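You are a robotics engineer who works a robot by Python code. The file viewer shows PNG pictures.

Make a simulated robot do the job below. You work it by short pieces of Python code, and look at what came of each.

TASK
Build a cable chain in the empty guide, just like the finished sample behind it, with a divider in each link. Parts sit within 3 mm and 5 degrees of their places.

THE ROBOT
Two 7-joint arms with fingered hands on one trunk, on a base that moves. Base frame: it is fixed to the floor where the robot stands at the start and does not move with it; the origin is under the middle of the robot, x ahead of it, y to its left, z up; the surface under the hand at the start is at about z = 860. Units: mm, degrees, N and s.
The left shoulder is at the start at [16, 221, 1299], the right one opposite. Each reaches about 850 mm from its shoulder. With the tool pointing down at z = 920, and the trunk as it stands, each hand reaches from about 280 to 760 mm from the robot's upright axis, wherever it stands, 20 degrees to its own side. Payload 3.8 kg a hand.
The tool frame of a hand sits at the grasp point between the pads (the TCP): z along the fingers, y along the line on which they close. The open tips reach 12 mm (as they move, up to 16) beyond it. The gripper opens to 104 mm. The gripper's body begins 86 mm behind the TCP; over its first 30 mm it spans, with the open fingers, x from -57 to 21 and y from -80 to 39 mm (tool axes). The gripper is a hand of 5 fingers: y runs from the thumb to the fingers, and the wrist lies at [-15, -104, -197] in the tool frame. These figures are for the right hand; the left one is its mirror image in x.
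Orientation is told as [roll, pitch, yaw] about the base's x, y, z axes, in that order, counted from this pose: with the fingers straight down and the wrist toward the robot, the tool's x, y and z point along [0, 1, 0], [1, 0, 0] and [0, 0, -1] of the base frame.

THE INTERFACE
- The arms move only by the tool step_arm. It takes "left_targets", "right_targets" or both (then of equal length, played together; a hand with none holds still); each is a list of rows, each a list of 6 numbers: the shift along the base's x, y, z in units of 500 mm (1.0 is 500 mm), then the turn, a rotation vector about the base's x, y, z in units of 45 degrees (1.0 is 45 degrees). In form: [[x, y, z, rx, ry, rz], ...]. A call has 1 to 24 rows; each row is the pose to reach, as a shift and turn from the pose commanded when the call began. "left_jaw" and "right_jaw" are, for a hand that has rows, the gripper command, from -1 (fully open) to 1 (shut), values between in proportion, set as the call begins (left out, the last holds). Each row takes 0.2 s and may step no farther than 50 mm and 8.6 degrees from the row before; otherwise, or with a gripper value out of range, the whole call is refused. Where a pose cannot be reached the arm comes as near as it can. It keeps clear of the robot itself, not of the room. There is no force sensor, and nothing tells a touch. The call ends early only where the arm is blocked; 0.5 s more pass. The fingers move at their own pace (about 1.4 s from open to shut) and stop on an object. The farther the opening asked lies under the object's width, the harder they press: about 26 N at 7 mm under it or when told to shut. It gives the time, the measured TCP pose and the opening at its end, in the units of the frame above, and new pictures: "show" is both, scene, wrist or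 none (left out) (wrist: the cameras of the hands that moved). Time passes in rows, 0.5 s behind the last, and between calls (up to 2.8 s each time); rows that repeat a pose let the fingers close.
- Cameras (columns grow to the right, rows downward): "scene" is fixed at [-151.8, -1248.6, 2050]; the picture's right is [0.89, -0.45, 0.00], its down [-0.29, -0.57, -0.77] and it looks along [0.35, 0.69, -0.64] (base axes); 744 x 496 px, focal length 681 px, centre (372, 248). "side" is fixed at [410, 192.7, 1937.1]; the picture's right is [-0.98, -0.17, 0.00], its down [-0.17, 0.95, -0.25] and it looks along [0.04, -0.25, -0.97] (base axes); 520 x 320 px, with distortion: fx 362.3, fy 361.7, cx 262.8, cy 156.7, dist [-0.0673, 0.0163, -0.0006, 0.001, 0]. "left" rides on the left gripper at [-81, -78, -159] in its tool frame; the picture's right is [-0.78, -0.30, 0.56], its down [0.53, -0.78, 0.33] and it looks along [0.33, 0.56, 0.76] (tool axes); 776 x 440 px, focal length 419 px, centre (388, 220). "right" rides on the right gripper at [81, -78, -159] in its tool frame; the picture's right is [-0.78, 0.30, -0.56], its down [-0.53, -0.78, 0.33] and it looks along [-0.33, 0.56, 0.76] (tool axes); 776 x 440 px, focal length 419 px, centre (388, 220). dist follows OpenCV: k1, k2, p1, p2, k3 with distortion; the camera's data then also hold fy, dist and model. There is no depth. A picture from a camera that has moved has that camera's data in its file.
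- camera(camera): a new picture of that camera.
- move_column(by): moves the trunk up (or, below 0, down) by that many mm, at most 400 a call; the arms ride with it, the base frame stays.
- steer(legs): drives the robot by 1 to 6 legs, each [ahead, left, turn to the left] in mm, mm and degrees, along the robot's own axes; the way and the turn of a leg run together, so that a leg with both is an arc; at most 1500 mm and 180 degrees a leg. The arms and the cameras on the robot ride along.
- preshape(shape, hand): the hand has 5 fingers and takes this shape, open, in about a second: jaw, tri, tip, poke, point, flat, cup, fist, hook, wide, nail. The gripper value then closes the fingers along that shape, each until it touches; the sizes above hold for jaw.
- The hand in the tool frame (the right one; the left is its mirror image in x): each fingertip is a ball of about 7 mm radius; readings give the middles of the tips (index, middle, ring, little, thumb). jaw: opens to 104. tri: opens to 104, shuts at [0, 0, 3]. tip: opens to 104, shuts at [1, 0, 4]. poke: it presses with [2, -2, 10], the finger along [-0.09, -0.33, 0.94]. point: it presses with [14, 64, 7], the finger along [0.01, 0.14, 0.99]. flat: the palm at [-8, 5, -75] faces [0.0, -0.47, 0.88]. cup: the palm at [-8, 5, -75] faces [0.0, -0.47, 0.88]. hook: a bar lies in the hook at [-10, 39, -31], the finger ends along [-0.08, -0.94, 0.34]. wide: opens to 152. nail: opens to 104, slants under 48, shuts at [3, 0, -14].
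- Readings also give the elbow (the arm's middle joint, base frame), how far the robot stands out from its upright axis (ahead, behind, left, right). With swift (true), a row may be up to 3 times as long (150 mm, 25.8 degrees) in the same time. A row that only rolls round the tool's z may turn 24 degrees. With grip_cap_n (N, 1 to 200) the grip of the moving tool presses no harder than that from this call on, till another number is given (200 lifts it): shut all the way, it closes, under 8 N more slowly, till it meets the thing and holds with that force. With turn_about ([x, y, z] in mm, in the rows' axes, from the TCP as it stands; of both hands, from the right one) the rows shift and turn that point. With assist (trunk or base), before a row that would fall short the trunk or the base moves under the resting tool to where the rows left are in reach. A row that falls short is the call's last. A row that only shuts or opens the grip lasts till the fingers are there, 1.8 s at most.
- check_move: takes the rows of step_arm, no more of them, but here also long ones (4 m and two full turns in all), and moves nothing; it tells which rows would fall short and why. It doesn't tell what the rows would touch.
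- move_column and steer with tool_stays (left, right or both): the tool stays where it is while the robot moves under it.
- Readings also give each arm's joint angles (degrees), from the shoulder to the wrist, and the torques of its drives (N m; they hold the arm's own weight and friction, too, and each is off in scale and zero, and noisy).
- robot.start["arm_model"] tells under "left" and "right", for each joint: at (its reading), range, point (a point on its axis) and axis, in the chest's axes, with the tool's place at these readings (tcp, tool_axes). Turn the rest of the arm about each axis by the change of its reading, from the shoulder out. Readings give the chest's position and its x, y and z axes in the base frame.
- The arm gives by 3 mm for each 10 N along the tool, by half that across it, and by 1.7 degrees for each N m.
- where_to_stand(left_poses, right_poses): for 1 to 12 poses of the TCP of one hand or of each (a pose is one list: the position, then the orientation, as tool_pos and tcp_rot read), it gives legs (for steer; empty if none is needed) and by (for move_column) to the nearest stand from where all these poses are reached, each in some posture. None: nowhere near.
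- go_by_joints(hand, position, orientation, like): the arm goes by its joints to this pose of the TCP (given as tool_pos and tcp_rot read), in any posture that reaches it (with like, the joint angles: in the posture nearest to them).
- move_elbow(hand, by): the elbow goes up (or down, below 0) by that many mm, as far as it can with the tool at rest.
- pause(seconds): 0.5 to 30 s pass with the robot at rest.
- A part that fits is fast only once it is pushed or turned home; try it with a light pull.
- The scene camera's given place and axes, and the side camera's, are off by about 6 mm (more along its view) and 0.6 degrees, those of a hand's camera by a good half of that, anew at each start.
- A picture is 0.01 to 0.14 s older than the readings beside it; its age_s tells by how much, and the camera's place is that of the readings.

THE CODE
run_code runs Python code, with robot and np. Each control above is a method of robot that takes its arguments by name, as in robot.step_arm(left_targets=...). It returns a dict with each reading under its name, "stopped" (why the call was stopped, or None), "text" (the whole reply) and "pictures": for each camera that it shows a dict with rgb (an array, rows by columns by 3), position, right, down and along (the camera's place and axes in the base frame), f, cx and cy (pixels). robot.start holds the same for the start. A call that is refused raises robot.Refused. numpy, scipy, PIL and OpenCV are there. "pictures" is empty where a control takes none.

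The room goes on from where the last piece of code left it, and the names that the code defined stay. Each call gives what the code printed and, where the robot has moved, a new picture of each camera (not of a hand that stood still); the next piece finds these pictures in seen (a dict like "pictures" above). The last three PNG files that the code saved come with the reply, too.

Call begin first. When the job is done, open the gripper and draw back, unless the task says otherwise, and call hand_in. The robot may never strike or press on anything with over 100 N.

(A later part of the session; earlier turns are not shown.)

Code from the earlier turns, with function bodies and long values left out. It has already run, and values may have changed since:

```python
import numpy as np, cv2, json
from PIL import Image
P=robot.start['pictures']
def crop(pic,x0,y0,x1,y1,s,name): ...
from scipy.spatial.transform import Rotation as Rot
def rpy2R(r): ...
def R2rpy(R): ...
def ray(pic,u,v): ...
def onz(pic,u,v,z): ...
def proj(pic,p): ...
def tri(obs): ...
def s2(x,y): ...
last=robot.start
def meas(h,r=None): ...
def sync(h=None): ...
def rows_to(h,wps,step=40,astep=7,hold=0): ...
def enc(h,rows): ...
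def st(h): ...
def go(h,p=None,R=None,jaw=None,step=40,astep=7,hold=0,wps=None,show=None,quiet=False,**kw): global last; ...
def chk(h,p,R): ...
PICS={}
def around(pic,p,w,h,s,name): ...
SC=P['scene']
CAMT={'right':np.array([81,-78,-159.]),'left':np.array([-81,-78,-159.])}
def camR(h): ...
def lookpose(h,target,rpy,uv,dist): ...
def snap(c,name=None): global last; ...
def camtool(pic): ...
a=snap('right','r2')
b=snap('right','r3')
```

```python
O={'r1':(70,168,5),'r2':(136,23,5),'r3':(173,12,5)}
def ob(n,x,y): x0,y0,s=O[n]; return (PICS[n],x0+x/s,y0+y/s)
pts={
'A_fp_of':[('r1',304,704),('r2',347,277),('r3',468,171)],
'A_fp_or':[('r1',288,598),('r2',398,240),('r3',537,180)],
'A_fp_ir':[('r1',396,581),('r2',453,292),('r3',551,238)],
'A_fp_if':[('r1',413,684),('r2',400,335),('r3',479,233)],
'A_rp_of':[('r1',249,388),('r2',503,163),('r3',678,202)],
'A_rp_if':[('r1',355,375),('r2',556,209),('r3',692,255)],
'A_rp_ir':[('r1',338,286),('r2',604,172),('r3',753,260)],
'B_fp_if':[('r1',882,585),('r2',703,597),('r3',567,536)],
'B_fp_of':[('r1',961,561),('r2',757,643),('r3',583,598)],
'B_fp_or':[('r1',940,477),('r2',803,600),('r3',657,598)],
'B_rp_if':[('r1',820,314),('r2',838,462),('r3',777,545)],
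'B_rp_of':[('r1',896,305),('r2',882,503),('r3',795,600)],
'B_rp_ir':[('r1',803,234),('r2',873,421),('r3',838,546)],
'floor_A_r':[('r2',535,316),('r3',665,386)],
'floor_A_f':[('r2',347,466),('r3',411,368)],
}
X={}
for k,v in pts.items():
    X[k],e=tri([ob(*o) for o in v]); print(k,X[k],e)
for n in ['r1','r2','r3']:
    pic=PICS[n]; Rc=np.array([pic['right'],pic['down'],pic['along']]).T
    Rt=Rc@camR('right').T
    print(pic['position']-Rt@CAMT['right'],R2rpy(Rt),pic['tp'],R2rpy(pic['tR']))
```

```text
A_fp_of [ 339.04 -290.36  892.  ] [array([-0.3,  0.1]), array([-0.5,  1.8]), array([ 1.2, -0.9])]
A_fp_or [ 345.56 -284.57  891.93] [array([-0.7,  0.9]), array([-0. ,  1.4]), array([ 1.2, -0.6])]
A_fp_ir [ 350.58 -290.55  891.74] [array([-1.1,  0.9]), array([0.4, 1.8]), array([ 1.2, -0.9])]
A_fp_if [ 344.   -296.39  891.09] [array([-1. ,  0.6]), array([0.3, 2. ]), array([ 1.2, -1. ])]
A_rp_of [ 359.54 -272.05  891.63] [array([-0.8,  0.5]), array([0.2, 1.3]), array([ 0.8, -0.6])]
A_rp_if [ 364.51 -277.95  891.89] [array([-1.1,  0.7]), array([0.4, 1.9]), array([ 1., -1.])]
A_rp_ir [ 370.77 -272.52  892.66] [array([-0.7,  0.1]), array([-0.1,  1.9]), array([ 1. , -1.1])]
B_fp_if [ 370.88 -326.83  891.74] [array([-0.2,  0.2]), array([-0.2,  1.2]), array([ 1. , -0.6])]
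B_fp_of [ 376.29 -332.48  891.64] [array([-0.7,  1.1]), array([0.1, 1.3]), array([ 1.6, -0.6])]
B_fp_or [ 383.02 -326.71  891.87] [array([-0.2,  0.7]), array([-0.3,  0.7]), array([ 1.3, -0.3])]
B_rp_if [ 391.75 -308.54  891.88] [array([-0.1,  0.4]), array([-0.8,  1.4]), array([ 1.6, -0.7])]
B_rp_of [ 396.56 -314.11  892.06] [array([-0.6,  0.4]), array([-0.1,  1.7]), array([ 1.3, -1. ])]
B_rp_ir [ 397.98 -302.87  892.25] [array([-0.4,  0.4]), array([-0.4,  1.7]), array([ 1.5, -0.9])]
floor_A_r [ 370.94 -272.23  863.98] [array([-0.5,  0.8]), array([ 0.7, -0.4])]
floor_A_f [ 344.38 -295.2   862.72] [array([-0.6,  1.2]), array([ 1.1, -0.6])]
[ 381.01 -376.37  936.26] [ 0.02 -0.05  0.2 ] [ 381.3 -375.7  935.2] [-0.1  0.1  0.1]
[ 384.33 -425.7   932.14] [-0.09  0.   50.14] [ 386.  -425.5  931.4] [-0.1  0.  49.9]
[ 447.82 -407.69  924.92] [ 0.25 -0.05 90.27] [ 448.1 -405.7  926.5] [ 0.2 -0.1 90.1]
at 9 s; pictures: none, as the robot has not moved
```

```python
from scipy.optimize import least_squares
def camM(pic): return np.array([pic['right'],pic['down'],pic['along']],float).T
def adj(pic,d,piv=None):
    # d: 3 trans (cam frame), 3 rot deg (cam frame)
    M=camM(pic); u,_,vt=np.linalg.svd(M); M=u@vt
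    M2=M@Rot.from_rotvec(d[3:6],degrees=True).as_matrix()
    q=dict(pic); q['position']=np.array(pic['position'])+M@d[:3]; q['right'],q['down'],q['along']=M2.T
    return q
def Rz(a): return Rot.from_euler('z',a,degrees=True).as_matrix()
def lpts(g):
    W,w,H,L,N,F=g
    d={}
    for s,sg in(('A',-1),('B',1)):
        d[s+'_fp_of']=[L,sg*W,H];d[s+'_fp_or']=[N,sg*W,H];d[s+'_fp_ir']=[N,sg*w,H];d[s+'_fp_if']=[L,sg*w,H]
        d[s+'_rp_of']=[-N,sg*W,H];d[s+'_rp_if']=[-N,sg*w,H];d[s+'_rp_ir']=[-L,sg*w,H]
    d['floor_A_r']=[-L,-w,F];d['floor_A_f']=[L,-w,F]
    return d
def res(x):
    g=x[:6];c=np.array([x[6],x[7],x[8]]);Rl=Rz(x[9]);d=lpts(g);r=[]
    pics={n:adj(adj(PICS[n],x[10:16]),x[16+6*i:22+6*i]) for i,n in enumerate(['r1','r2','r3'])}
    for k,v in pts.items():
        for n,a,b in v:
            _,u,vv=ob(n,a,b); r+=list((proj(pics[n],c+Rl@d[k])-[u,vv])/0.4)
    r+=list(x[10:13]/3)+list(x[13:16]/0.35)+[(x[2]-32)/0.01]
    for i in range(3): r+=list(x[16+6*i:19+6*i]/0.7)+list(x[19+6*i:22+6*i]/0.08)
    return np.array(r)
x0=np.r_[28,20,32,18,9.4,3,371,-300,860,221.6,np.zeros(24)]
s=least_squares(res,x0);x=s.x;print(x[:6],x[6:10],x[10:16],x[16:].reshape(3,6),np.std(s.fun))
PA={n:adj(adj(PICS[n],x[10:16]),x[16+6*i:22+6*i]) for i,n in enumerate(['r1','r2','r3'])}
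cL=x[6:9];RL=Rz(x[9])
def rect(pic,o,e1,e2,r1,r2,s,name=None,grid=5,gamma=1.0):
    # picture of plane o+a*e1+b*e2, a to the right, b upward
    a=np.arange(r1[0],r1[1],1/s)+.5/s;b=np.arange(r2[1],r2[0],-1/s)-.5/s
    A,B=np.meshgrid(a,b);p=np.array(o)+A[...,None]*np.array(e1)+B[...,None]*np.array(e2)
    uv=proj(pic,p).astype(np.float32)-0.5
    im=cv2.remap(pic['rgb'],uv[...,0],uv[...,1],cv2.INTER_CUBIC)
    if gamma!=1: im=(255*(im/255.)**gamma).astype(np.uint8)
    im=np.ascontiguousarray(im)
    if grid:
        ov=im.copy()
        for t in np.arange(np.ceil(r1[0]/grid)*grid,r1[1],grid):
            X_=int(round((t-r1[0])*s));cv2.line(ov,(X_,0),(X_,im.shape[0]),(255,0,0) if t%(2*grid)==0 else (0,160,255),1)
            if t%(2*grid)==0: cv2.putText(im,'%d'%t,(X_+2,12),0,0.45,(255,0,255),1);cv2.putText(ov,'%d'%t,(X_+2,12),0,0.45,(255,0,255),1)
        for t in np.arange(np.ceil(r2[0]/grid)*grid,r2[1],grid):
            Y_=int(round((r2[1]-t)*s));cv2.line(ov,(0,Y_),(im.shape[1],Y_),(255,0,0) if t%(2*grid)==0 else (0,160,255),1)
            if t%(2*grid)==0: cv2.putText(im,'%d'%t,(2,Y_-2),0,0.45,(255,0,255),1);cv2.putText(ov,'%d'%t,(2,Y_-2),0,0.45,(255,0,255),1)
        im=cv2.addWeighted(im,0.65,ov,0.35,0)
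    if name: Image.fromarray(im).save(name)
    return im
eu,ev,ew=RL.T
i1=rect(PA['r3'],cL+ev*28,eu,ew,(-55,55),(-5,40),12,gamma=0.6)
i2=rect(PA['r3'],cL-ev*20,eu,ew,(-55,55),(-5,40),12,gamma=0.6)
Image.fromarray(np.vstack([i1,i2])).save('a.png')
rect(PA['r1'],cL+ew*32,eu,ev,(-55,55),(-40,40),12,'b.png',gamma=0.6)
rect(PA['r1'],cL+ew*6,eu,ev,(-55,55),(-40,40),12,'c.png',gamma=0.6)
```

```text
[28.4  20.55 32.   18.27  9.42  3.76] [ 370.59 -299.25  856.91  221.55] [ 0.17  0.59 -0.12 -0.22 -0.32  0.03] [[-0.11 -0.01  0.07  0.01 -0.   -0.  ]
 [-0.44  0.43  0.59 -0.05 -0.02 -0.01]
 [ 0.55 -0.39 -0.67  0.03  0.    0.02]] 0.9003328811724715
at 9 s; pictures: a.png, b.png, c.png
```

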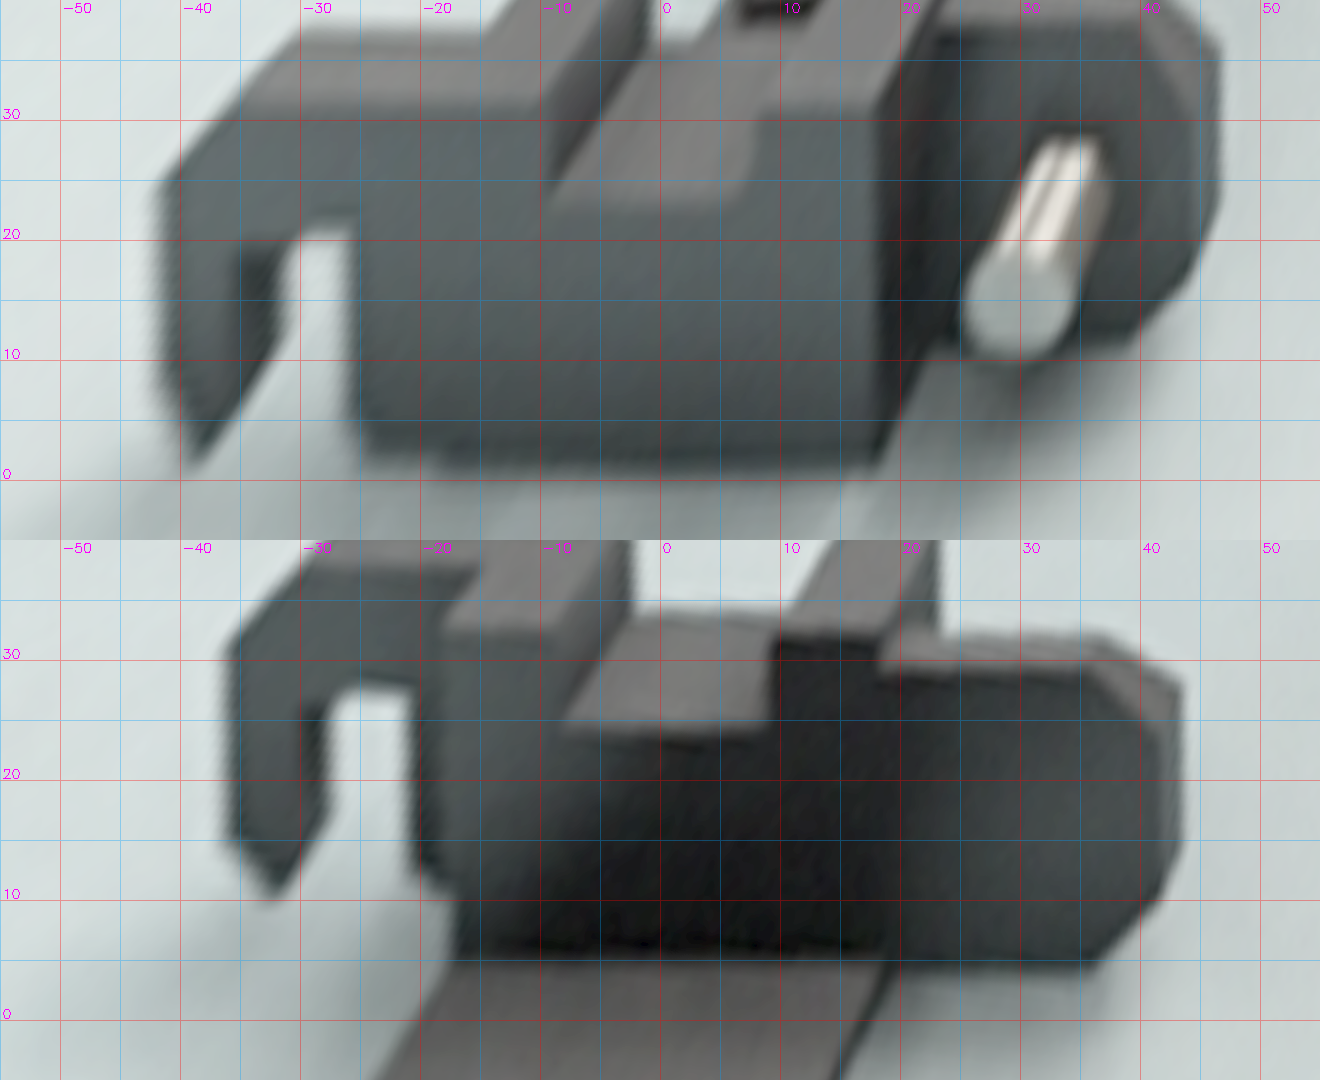

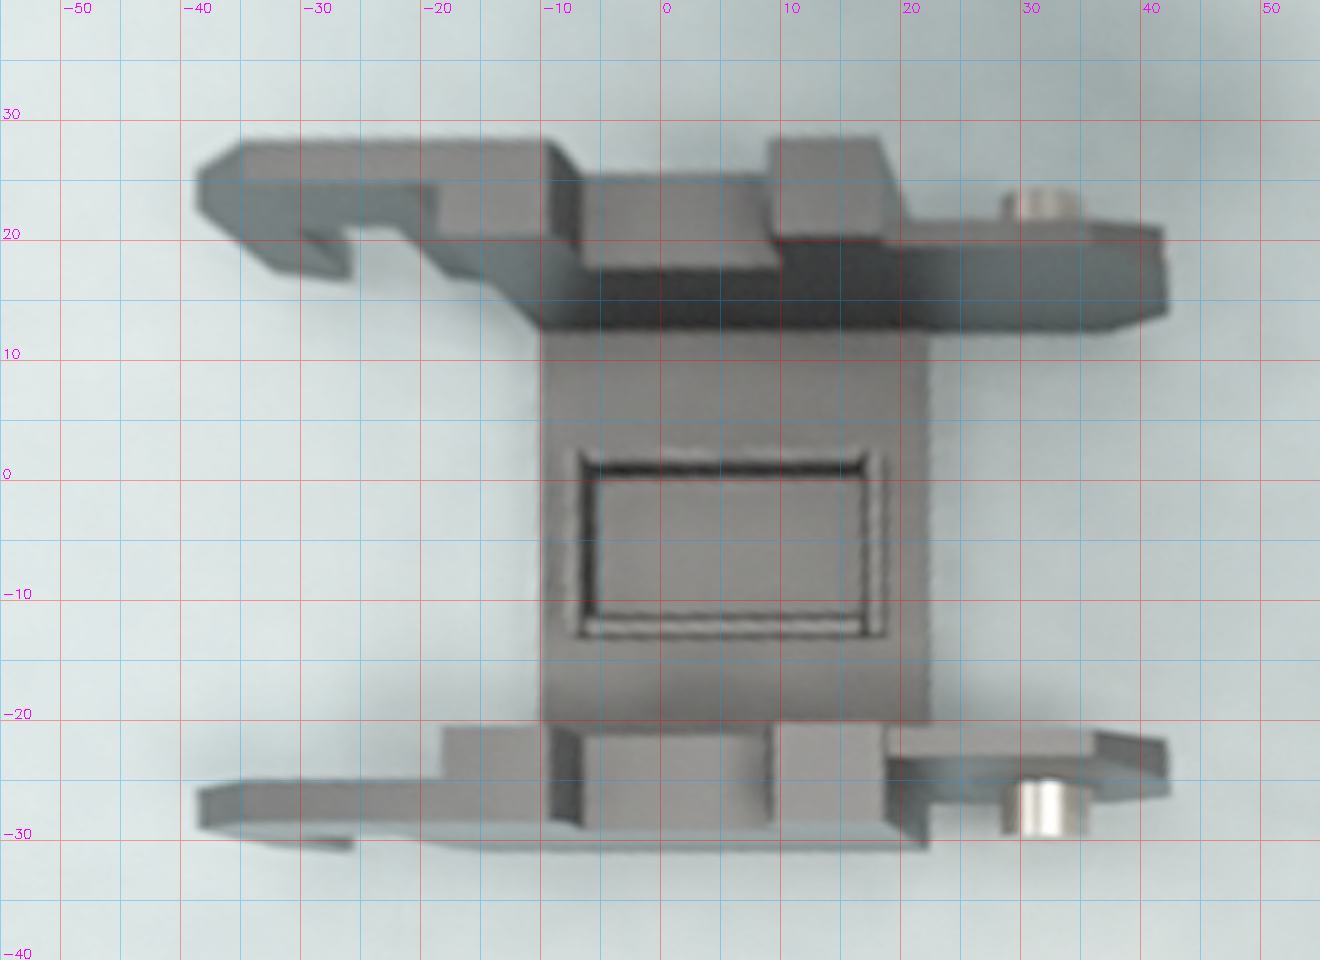

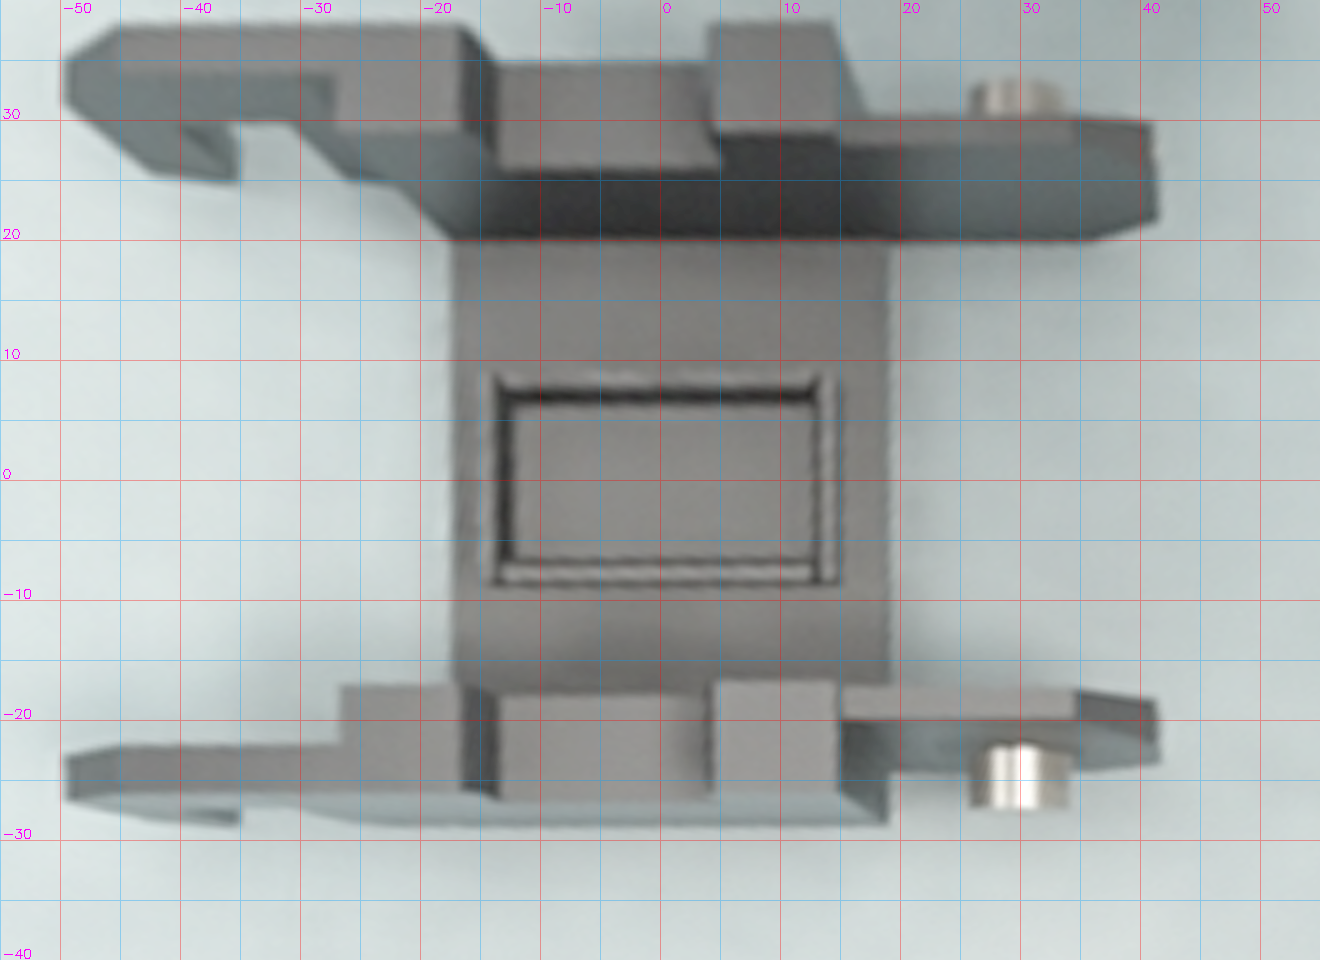

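```python
around(PICS['r3'],[404,-408,865],160,140,6,'a.png')
go('right',[448,-406,1040],[0,0,60])
go('left',[480,150,1000],[0,0,0])
go('right',[640,-190,1040],[0,0,20])
go('right',[660,-170,1010],[0,0,20])
b=snap('right','r4')
crop(b,0,0,440,330,3,'b.png')
```

```text
a.png origin 176 210 scale 6
right pos [ 448.1 -406.8 1040.8] rpy [-0.1 -0.1 59.9] err [ 0.1 -0.8  0.8] w 103.8 q [20.0, 47.9, 8.7, 87.9, 79.0, -96.4, -58.7] elb [105.4, -439.6, 1128.8] t 10.1
left pos [ 480.6  150.8 1002.2] rpy [ 0.  -0.1  0.1] err [0.6 0.8 2.2] w 103.9 q [23.1, 28.7, -27.9, 116.6, 16.8, -88.8, 35.6] elb [137.9, 349.3, 1061.5] t 11.0
right pos [ 640.8 -189.7 1040.8] rpy [ 0.1  0.2 20. ] err [0.8 0.3 0.8] w 103.8 q [49.3, 19.2, -22.1, 72.8, 34.7, -76.4, -4.4] elb [244.2, -308.7, 1134.4] t 13.1
right pos [ 661.4 -169.8 1011.4] rpy [ 0.  0. 20.] err [1.4 0.2 1.4] w 103.8 q [51.4, 15.0, -24.1, 63.4, 32.7, -70.1, -5.7] elb [252.3, -284.5, 1138.6] t 14.1
at 14 s; pictures: scene, right, left, side, a.png, b.png
```

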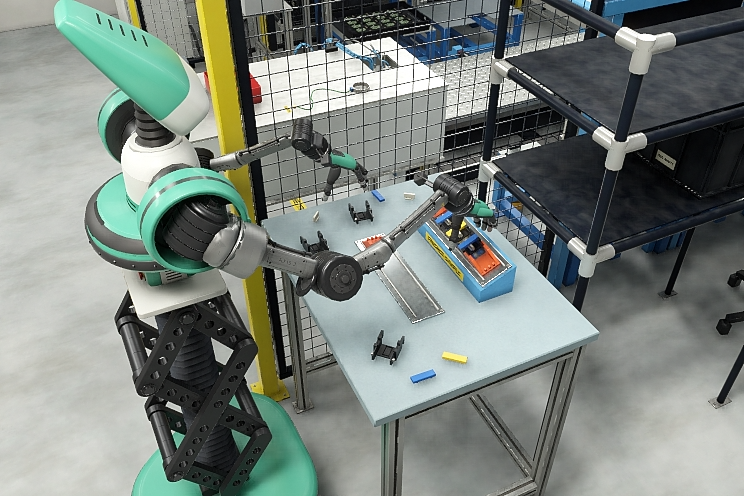

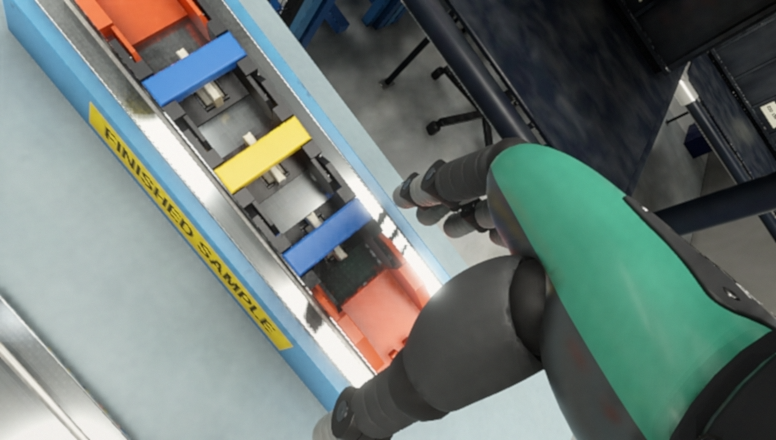

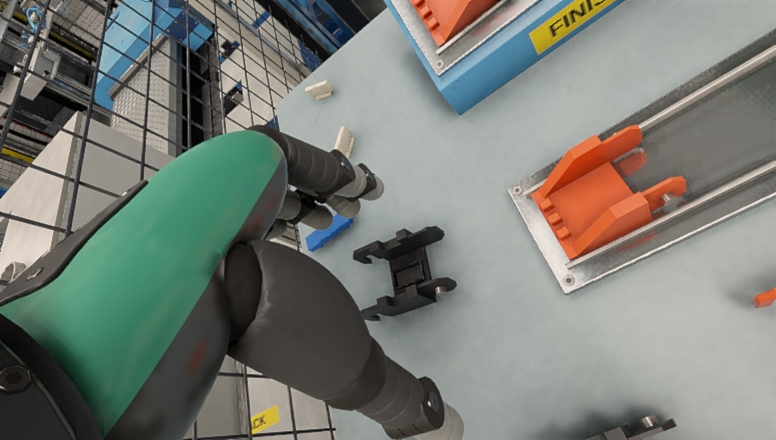

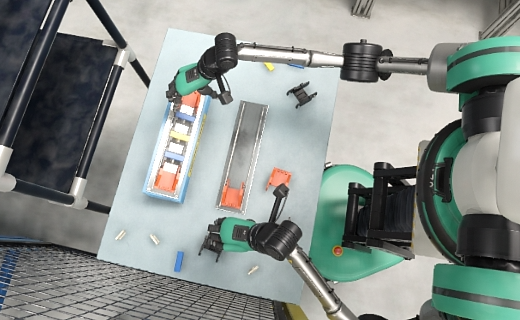

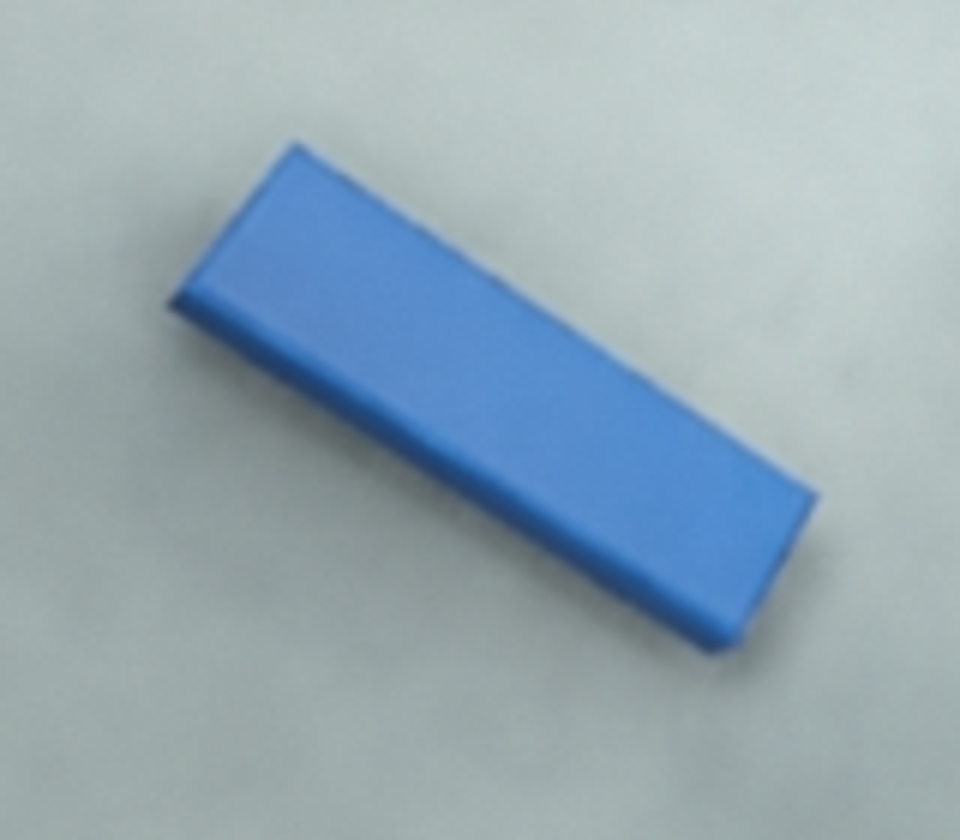

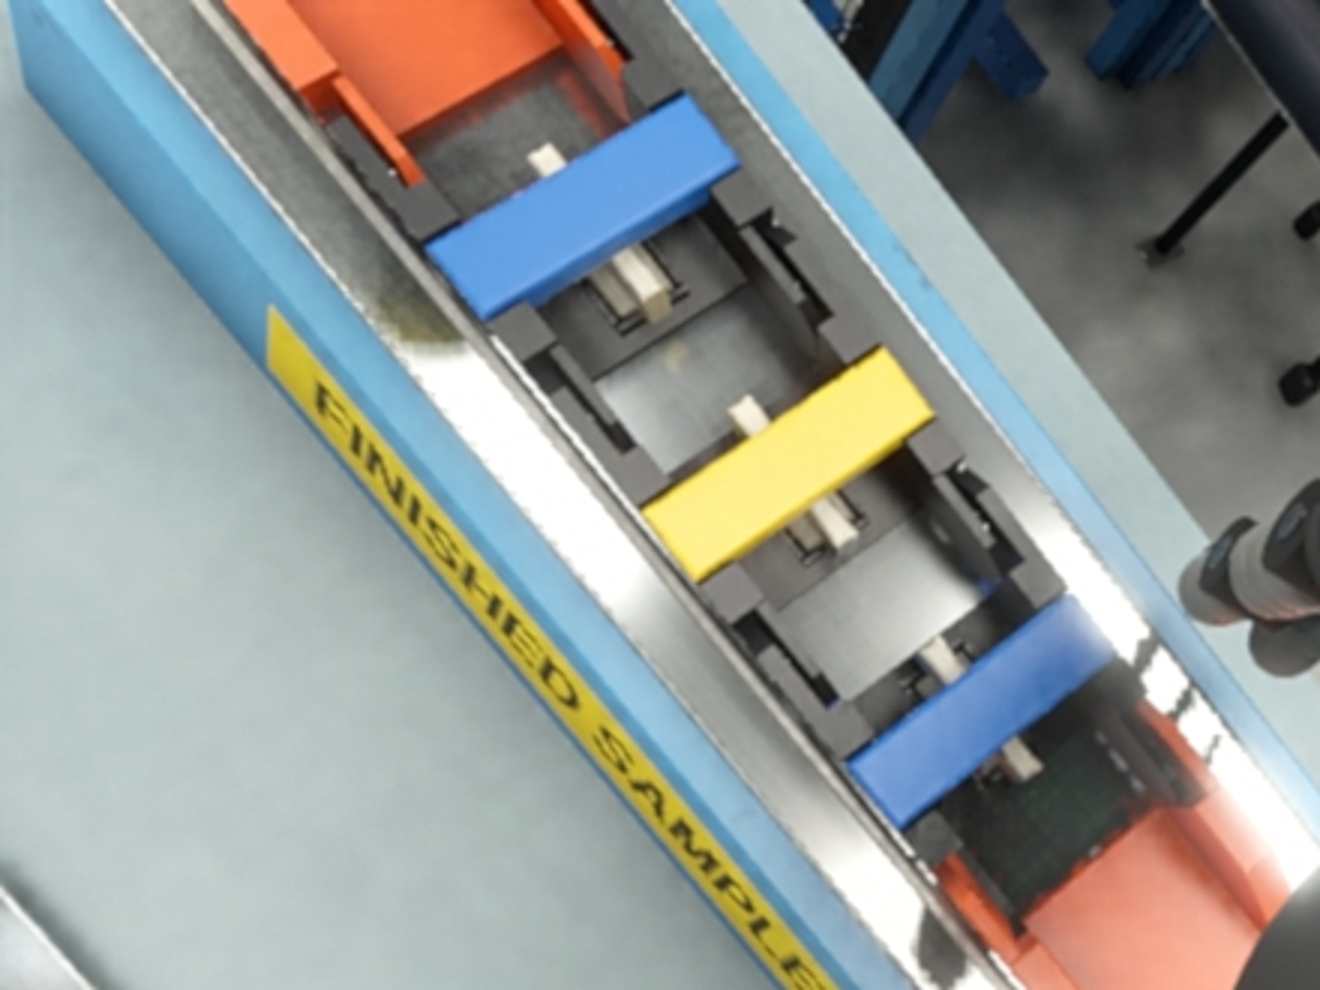

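```python
from matplotlib.path import Path as MPath
```

```text
Traceback (most recent call last):
  File "code10", line 2, in <module>
    from matplotlib.path import Path as MPath
ModuleNotFoundError: No module named 'matplotlib'
at 14 s; pictures: none, as the robot has not moved
```

```python
from scipy.ndimage import map_coordinates, gaussian_filter
def earclip(poly):
    P_=[np.array(p,float) for p in poly]; idx=list(range(len(P_)))
    cr=lambda a,b:a[0]*b[1]-a[1]*b[0]
    if sum(cr(P_[i],P_[(i+1)%len(P_)]) for i in idx)<0: idx=idx[::-1]
    T=[]
    while len(idx)>3:
        for k in range(len(idx)):
            a,b,c=idx[k-1],idx[k],idx[(k+1)%len(idx)]
            if cr(P_[b]-P_[a],P_[c]-P_[b])<=1e-9: continue
            if any(j not in(a,b,c) and cr(P_[b]-P_[a],P_[j]-P_[a])>=0 and cr(P_[c]-P_[b],P_[j]-P_[b])>=0 and cr(P_[a]-P_[c],P_[j]-P_[c])>=0 for j in idx): continue
            T.append((a,b,c));idx.pop(k);break
        else: break
    T.append(tuple(idx[:3]));return T
class Model:
    def __init__(s): s.T=[];s.E=[]
    def ext(s,poly,lo,hi,ax=1,edges=True):
        def p3(p,t): return {1:[p[0],t,p[1]],0:[t,p[0],p[1]],2:[p[0],p[1],t]}[ax]
        A=[p3(p,lo) for p in poly];B=[p3(p,hi) for p in poly];n=len(poly)
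        for t in earclip(poly): s.T+=[[A[i] for i in t],[B[i] for i in t]]
        for i in range(n):
            j=(i+1)%n; s.T+=[[A[i],A[j],B[j]],[A[i],B[j],B[i]]]
            if edges:
                s.E+=[(A[i],A[j]),(B[i],B[j])]
                if edges is True: s.E+=[(A[i],B[i])]
        return s
    def box(s,u0,u1,v0,v1,w0,w1,**k): return s.ext([(u0,w0),(u1,w0),(u1,w1),(u0,w1)],v0,v1,**k)
    def done(s,ds=1.5):
        s.Tn=np.array(s.T,float);S_=[];D=[]
        for a,b in s.E:
            a=np.array(a,float);b=np.array(b,float);L=np.linalg.norm(b-a)
            if L<1e-6: continue
            n=max(1,int(L/ds))
            for i in range(n): S_.append(a+(b-a)*(i+.5)/n);D.append((b-a)/L)
        s.S=np.array(S_);s.D=np.array(D);return s
def cast(Tn,o,D):
    e1=Tn[:,1]-Tn[:,0];e2=Tn[:,2]-Tn[:,0];N=np.cross(e1,e2);sv=o-Tn[:,0]
    det=-(D@N.T);det[np.abs(det)<1e-12]=1e-12
    q=np.cross(sv,e1);r=np.cross(e2,sv)
    u=(D@r.T)/det;v=(D@q.T)/det;t=np.sum(e2*q,1)[None]/det
    t[(u<0)|(v<0)|(u+v>1)|(t<=0)]=1e9
    i=t.argmin(1);tt=t[np.arange(len(D)),i];Nn=N/(np.linalg.norm(N,axis=1,keepdims=True)+1e-12)
    return tt,Nn[i]
def visible(m,pose,pic,occ=(),mask=None):
    c,R=pose;o=np.array(pic['position'],float)
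    S_=m.S@R.T+c;D=m.D@R.T;Tn=m.Tn@R.T+c
    V=S_-o;L=np.linalg.norm(V,axis=1);V=V/L[:,None]
    n=np.cross(V,D);nn=np.linalg.norm(n,axis=1);n/=nn[:,None]+1e-9
    out=[]
    for sg in(1,-1):
        d=S_+sg*0.05*n-o;d/=np.linalg.norm(d,axis=1,keepdims=True);out.append(cast(Tn,o,d))
    (t1,n1),(t2,n2)=out
    ok=(np.minimum(t1,t2)>L-0.6)&(np.minimum(t1,t2)<L+0.6)&((np.abs(t1-t2)>1.2)|(np.abs(np.sum(n1*n2,1))<0.9))&(nn>0.3)
    for m2,(c2,R2) in occ:
        t,_=cast(m2.Tn@R2.T+c2,o,V);ok&=t>L-0.3
    uv=proj(pic,S_);H,W=pic['rgb'].shape[:2]
    ok&=(uv[:,0]>6)&(uv[:,0]<W-6)&(uv[:,1]>6)&(uv[:,1]<H-6)&((S_-o)@np.array(pic['along'])>0)
    mask=pic.get('mask') if mask is None else mask
    if mask is not None:
        ii=np.clip(uv.astype(int),0,[W-1,H-1]);ok&=~mask[ii[:,1],ii[:,0]]
    sil=np.maximum(t1,t2)>1e8
    return ok,sil
def prep(pic):
    if 'g' not in pic: pic['g']=[gaussian_filter((pic['rgb'][...,k]/255.)**0.8*255,0.5) for k in range(3)]
    return pic['g']
def search(m,pose,pic,k,occ=()):
    ok,sil=visible(m,pose,pic,occ);c,R=pose
    S_=m.S[ok];Pw=S_@R.T+c;uv=proj(pic,Pw);t=proj(pic,Pw+0.1*m.D[ok]@R.T)-uv;t/=np.linalg.norm(t,axis=1,keepdims=True)
    n=np.c_[-t[:,1],t[:,0]];ss=np.arange(-k-1,k+1.01,0.25);G=0
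    for ch in prep(pic):
        pr=0
        for a in(-1,0,1):
            q=uv[:,None]+ss[None,:,None]*n[:,None]+a*t[:,None]-0.5
            pr=pr+map_coordinates(ch,[q[...,1],q[...,0]],order=1,mode='nearest')/3
        G=G+(pr[:,4:]-pr[:,:-4])**2
    G=np.sqrt(G/3);s2_=ss[2:-2]
    pk=np.zeros_like(G,bool);pk[:,1:-1]=(G[:,1:-1]>=G[:,:-2])&(G[:,1:-1]>G[:,2:])
    sc=np.where(pk,np.minimum(G,25)*np.exp(-(s2_/(0.9*k))**2/2)+0.01*G,0);i=np.clip(sc.argmax(1),1,G.shape[1]-2);r=np.arange(len(i))
    g0,g1,g2=G[r,i-1],G[r,i],G[r,i+1];off=s2_[i]+0.25*np.clip(0.5*(g0-g2)/np.minimum(g0-2*g1+g2,-1e-6),-1,1)
    good=(sc[r,i]>0)&(g1>3)
    return S_[good],(uv+off[:,None]*n)[good],n[good],np.minimum(g1[good],20)/20
def pmove(pose,d): return (pose[0]+d[:3],Rot.from_rotvec(d[3:6],degrees=True).as_matrix()@pose[1])
def fit(m,pose,pics,sig=(20,20,20,20,20,20),ks=(6,4,3,2,1.5),occ=(),verbose=True):
    # sig: prior sigma of shift / turn (base axes) about the first pose
    pics=pics if isinstance(pics,list) else [pics];sig=np.array(sig,float);d=np.zeros(6)
    for k in ks:
        ms=[search(m,pmove(pose,d),p,k,occ) for p in pics]
        for it in range(4):
            def f(d):
                c,R=pmove(pose,d);return np.concatenate([np.sum((proj(p,S_@R.T+c)-q)*n,1) for p,(S_,q,n,w) in zip(pics,ms)])
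            r=f(d);J=np.array([(f(d+e*1e-3)-r)/1e-3 for e in np.eye(6)]).T
            w=np.concatenate([x[3] for x in ms])/(1+(r/(0.25*k))**2)/4
            H=J.T@(J*w[:,None])+np.diag(1/sig**2)
            d=d-np.linalg.solve(H,J.T@(w*r)+d/sig**2)
    r=f(d);out=pmove(pose,d)
    if verbose: print('fit',pstr(out),'n',len(r),'inl %.2f'%np.mean(np.abs(r)<0.6),'sd',np.sqrt(np.diag(np.linalg.inv(H)))*0.7)
    return out
def pstr(pose):
    return f"c {pose[0]} rpy {Rot.from_matrix(pose[1]).as_euler('xyz',degrees=True)}"
def overlay(items,pic,name=None,s=5,pad=20,gamma=0.7,box=None,dots=True):
    uvs=[]
    for i,(m,pose) in enumerate(items):
        ok,_=visible(m,pose,pic,[x for j,x in enumerate(items) if j!=i]);uvs.append(proj(pic,m.S[ok]@pose[1].T+pose[0]))
    al=np.vstack(uvs)
    x0,y0,x1,y1=box or (*(al.min(0)-pad).astype(int),*(al.max(0)+pad).astype(int))
    s=min(s,1300/(x1-x0),1100/(y1-y0))
    im=np.array(Image.fromarray((255*(pic['rgb']/255.)**gamma).astype(np.uint8)).crop((x0,y0,x1,y1)).resize((int((x1-x0)*s),int((y1-y0)*s)),Image.BICUBIC))
    for uv,col in zip(uvs,[(0,255,0),(255,0,255),(0,255,255),(255,255,0),(255,0,0),(0,0,255)]*3):
        if dots:
            for u,v in uv: cv2.circle(im,(int((u-x0)*s*16)-8,int((v-y0)*s*16)-8),22,col,-1,cv2.LINE_AA,4)
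    if name: Image.fromarray(im).save(name); print(name,'origin',x0,y0,'scale',round(s,3))
    return im
def circ(u,w,r,n=16): return [(u+r*np.cos(a),w+r*np.sin(a)) for a in np.arange(n)*2*np.pi/n]
def add_outer(m,sg):
    m.ext([(-18,2),(-23.5,2),(-25.4,5.5),(-25.4,20.6),(-34.6,20.6),(-34.6,7.5),(-38,2),(-41,6),(-41,26),(-35,32),(-18,32)],*sorted((sg*24.5,sg*28)))
def add_inner(m,sg):
    m.ext([(18,3.5),(35.5,3.5),(41,9),(41,23),(35.5,28.5),(18,28.5)],*sorted((sg*20,sg*22.3)))
    m.ext([(18,3.5),(35.5,3.5),(41,9),(41,23),(38.5,25.5),(18,25.5)],*sorted((sg*22.3,sg*23.3)),edges=False)
    m.ext(circ(30,16,4.1),*sorted((sg*23,sg*28)),edges='rim')
def mklink():
    m=Model()
    for sg in(1,-1):
        m.ext([(-18,0),(18,0),(18,32),(9.3,32),(8.6,24),(-8.6,24),(-9.3,32),(-18,32)],*sorted((sg*20,sg*28)))
        add_outer(m,sg);add_inner(m,sg)
        m.box(-14.5,14.5,*sorted((sg*7,sg*8.5)),4,7);m.box(*sorted((sg*13,sg*14.5)),-7,7,4,7)
    m.box(-18,18,-20,20,0,4)
    return m.done()
LINK=mklink()
import time
for n in ['r1','r2','r3']:
    t=time.time();po=fit(LINK,(np.array([371,-299.6,860]),Rz(221.6)),PICS[n]);overlay([(LINK,po)],PICS[n],{'r1':'a','r2':'b','r3':'c'}[n]+'.png',s=6);print(time.time()-t)
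```

```text
fit c [ 371.3  -299.91  860.76] rpy [   0.68   -0.08 -138.24] n 665 inl 0.76 sd [0.18 0.09 0.42 0.24 0.26 0.1 ]
a.png origin 87 156 scale 4.889
0.9045975208282471
fit c [ 370.43 -299.45  861.82] rpy [  -0.39   -0.17 -138.13] n 646 inl 0.71 sd [0.22 0.33 0.47 0.33 0.33 0.13]
b.png origin 157 15 scale 5.789
0.8328537940979004
fit c [ 370.76 -299.28  859.04] rpy [  -0.36   -0.06 -138.24] n 701 inl 0.75 sd [0.09 0.43 0.44 0.25 0.24 0.14]
c.png origin 199 26 scale 6
0.7743141651153564
at 14 s; pictures: a.png, b.png, c.png
```

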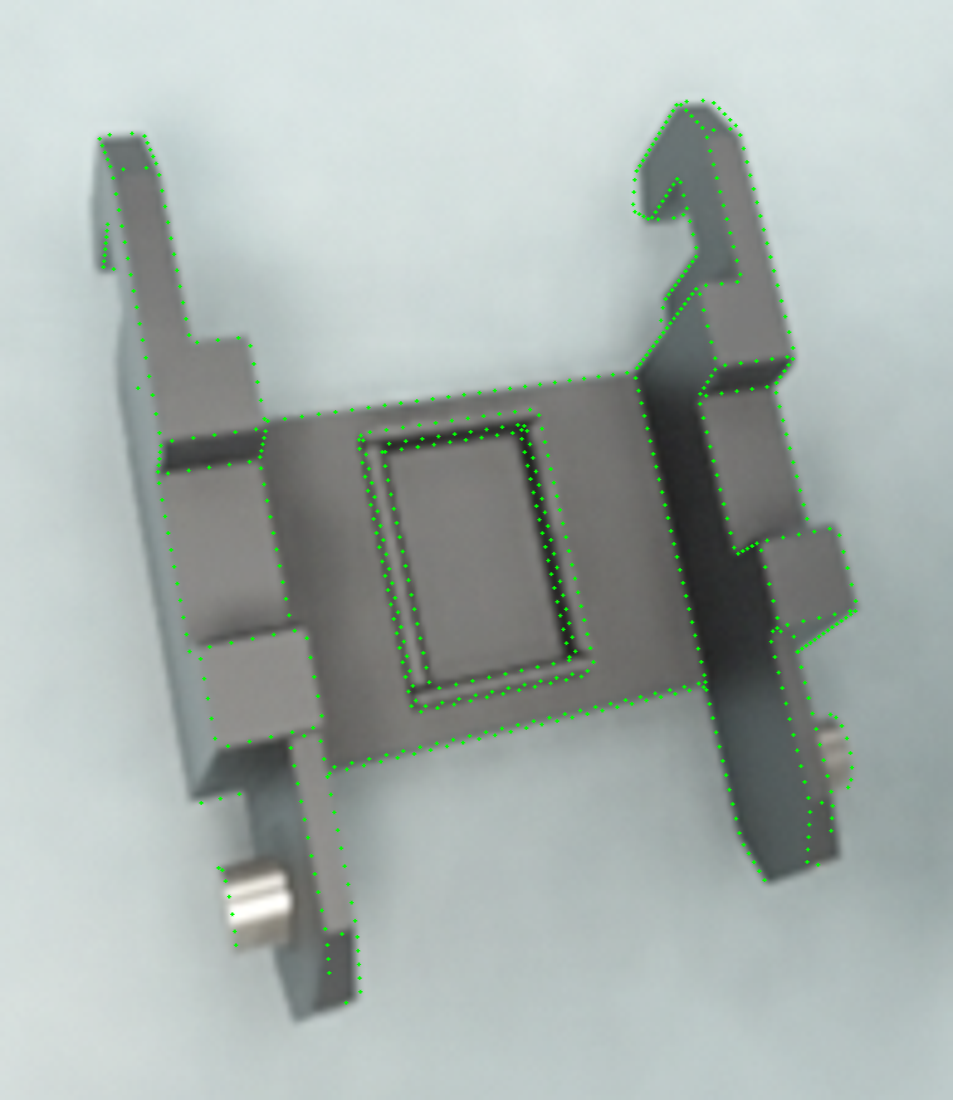

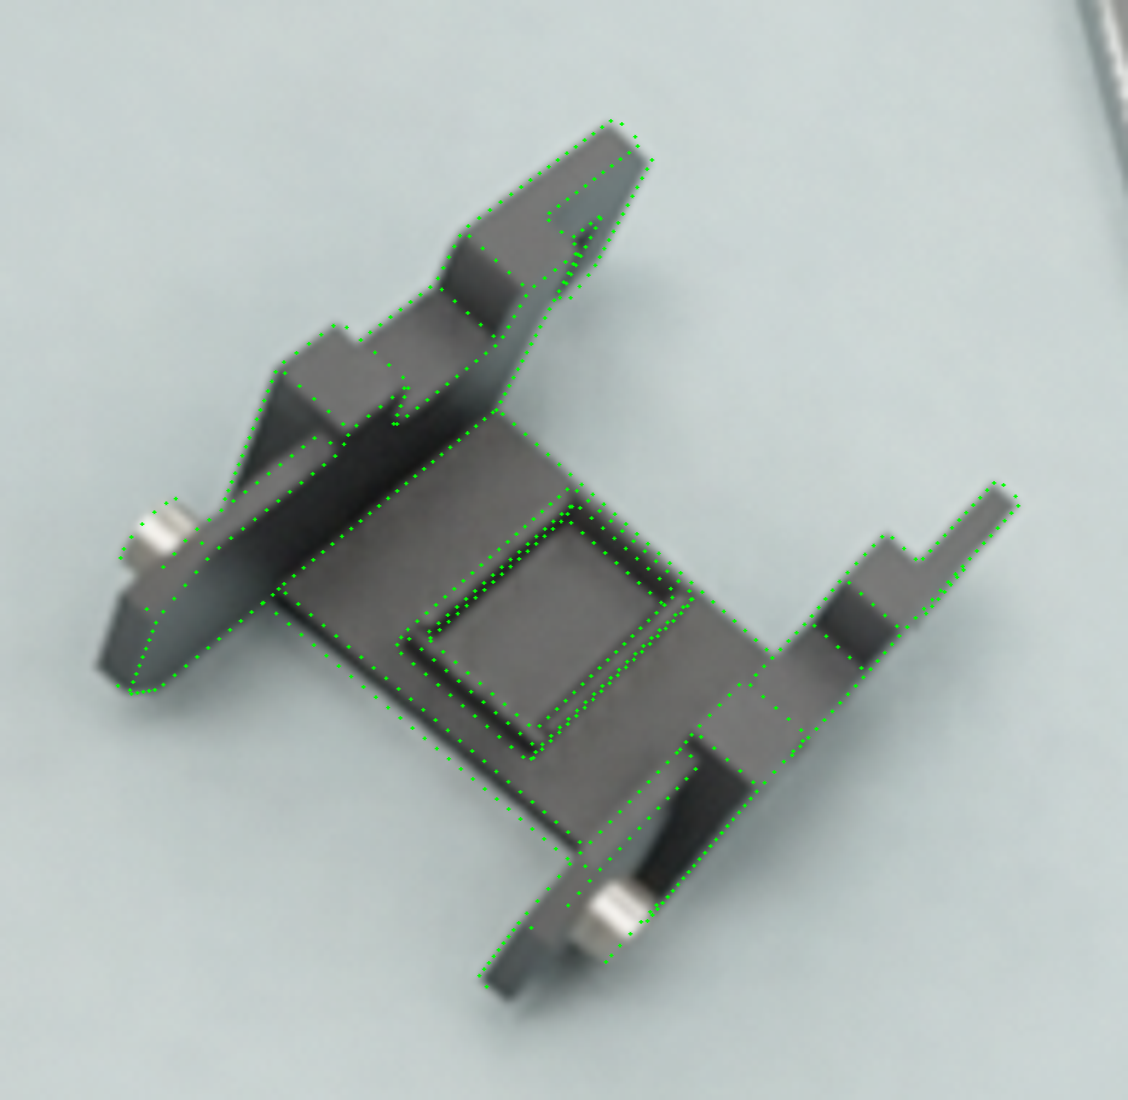

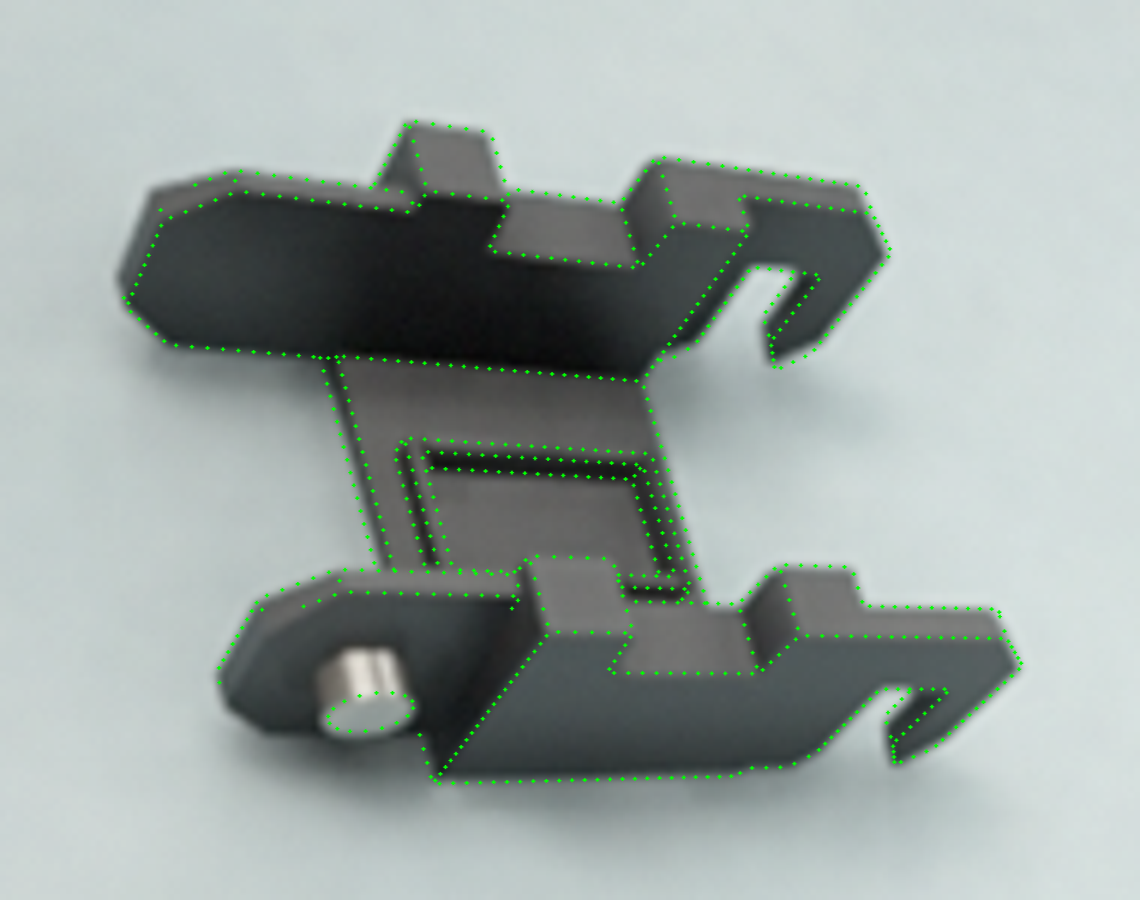

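```python
go('right',[560,-150,1040],[0,0,10])
go('right',[400,-110,950],[0,0,10])
a=snap('right','r5')
around(a,[395,-17,875],240,220,5,'a.png')
sc=snap('scene');crop(sc,100,180,420,496,3.5,'b.png')
print(robot.where_to_stand(left_poses=[[826,226,875,0,0,-30],[724,220,875,0,0,30]])['text'])
print(last['stands out'])
```

```text
right pos [ 560.6 -149.1 1043.6] rpy [-0.1 -0.3  9.7] err [0.6 0.9 3.6] w 103.8 q [36.2, 20.6, -23.4, 99.1, 23.3, -86.4, 17.1] elb [198.8, -315.3, 1084.4] t 15.2
right pos [ 399.9 -111.2  950.4] rpy [0.  0.  9.7] err [-0.1 -1.2  0.4] w 103.8 q [5.3, 26.6, -28.2, 127.5, 9.2, -83.0, 29.2] elb [59.2, -336.3, 1033.2] t 16.8
a.png origin 54 114 scale 5
legs: [[150.0, 0.0, 0.0], [0.0, 0.0, -15.0]]
by: -200.0
[557.0, 316.0, 423.0, 408.0]
at 17 s; pictures: scene, right, side, a.png, b.png
```

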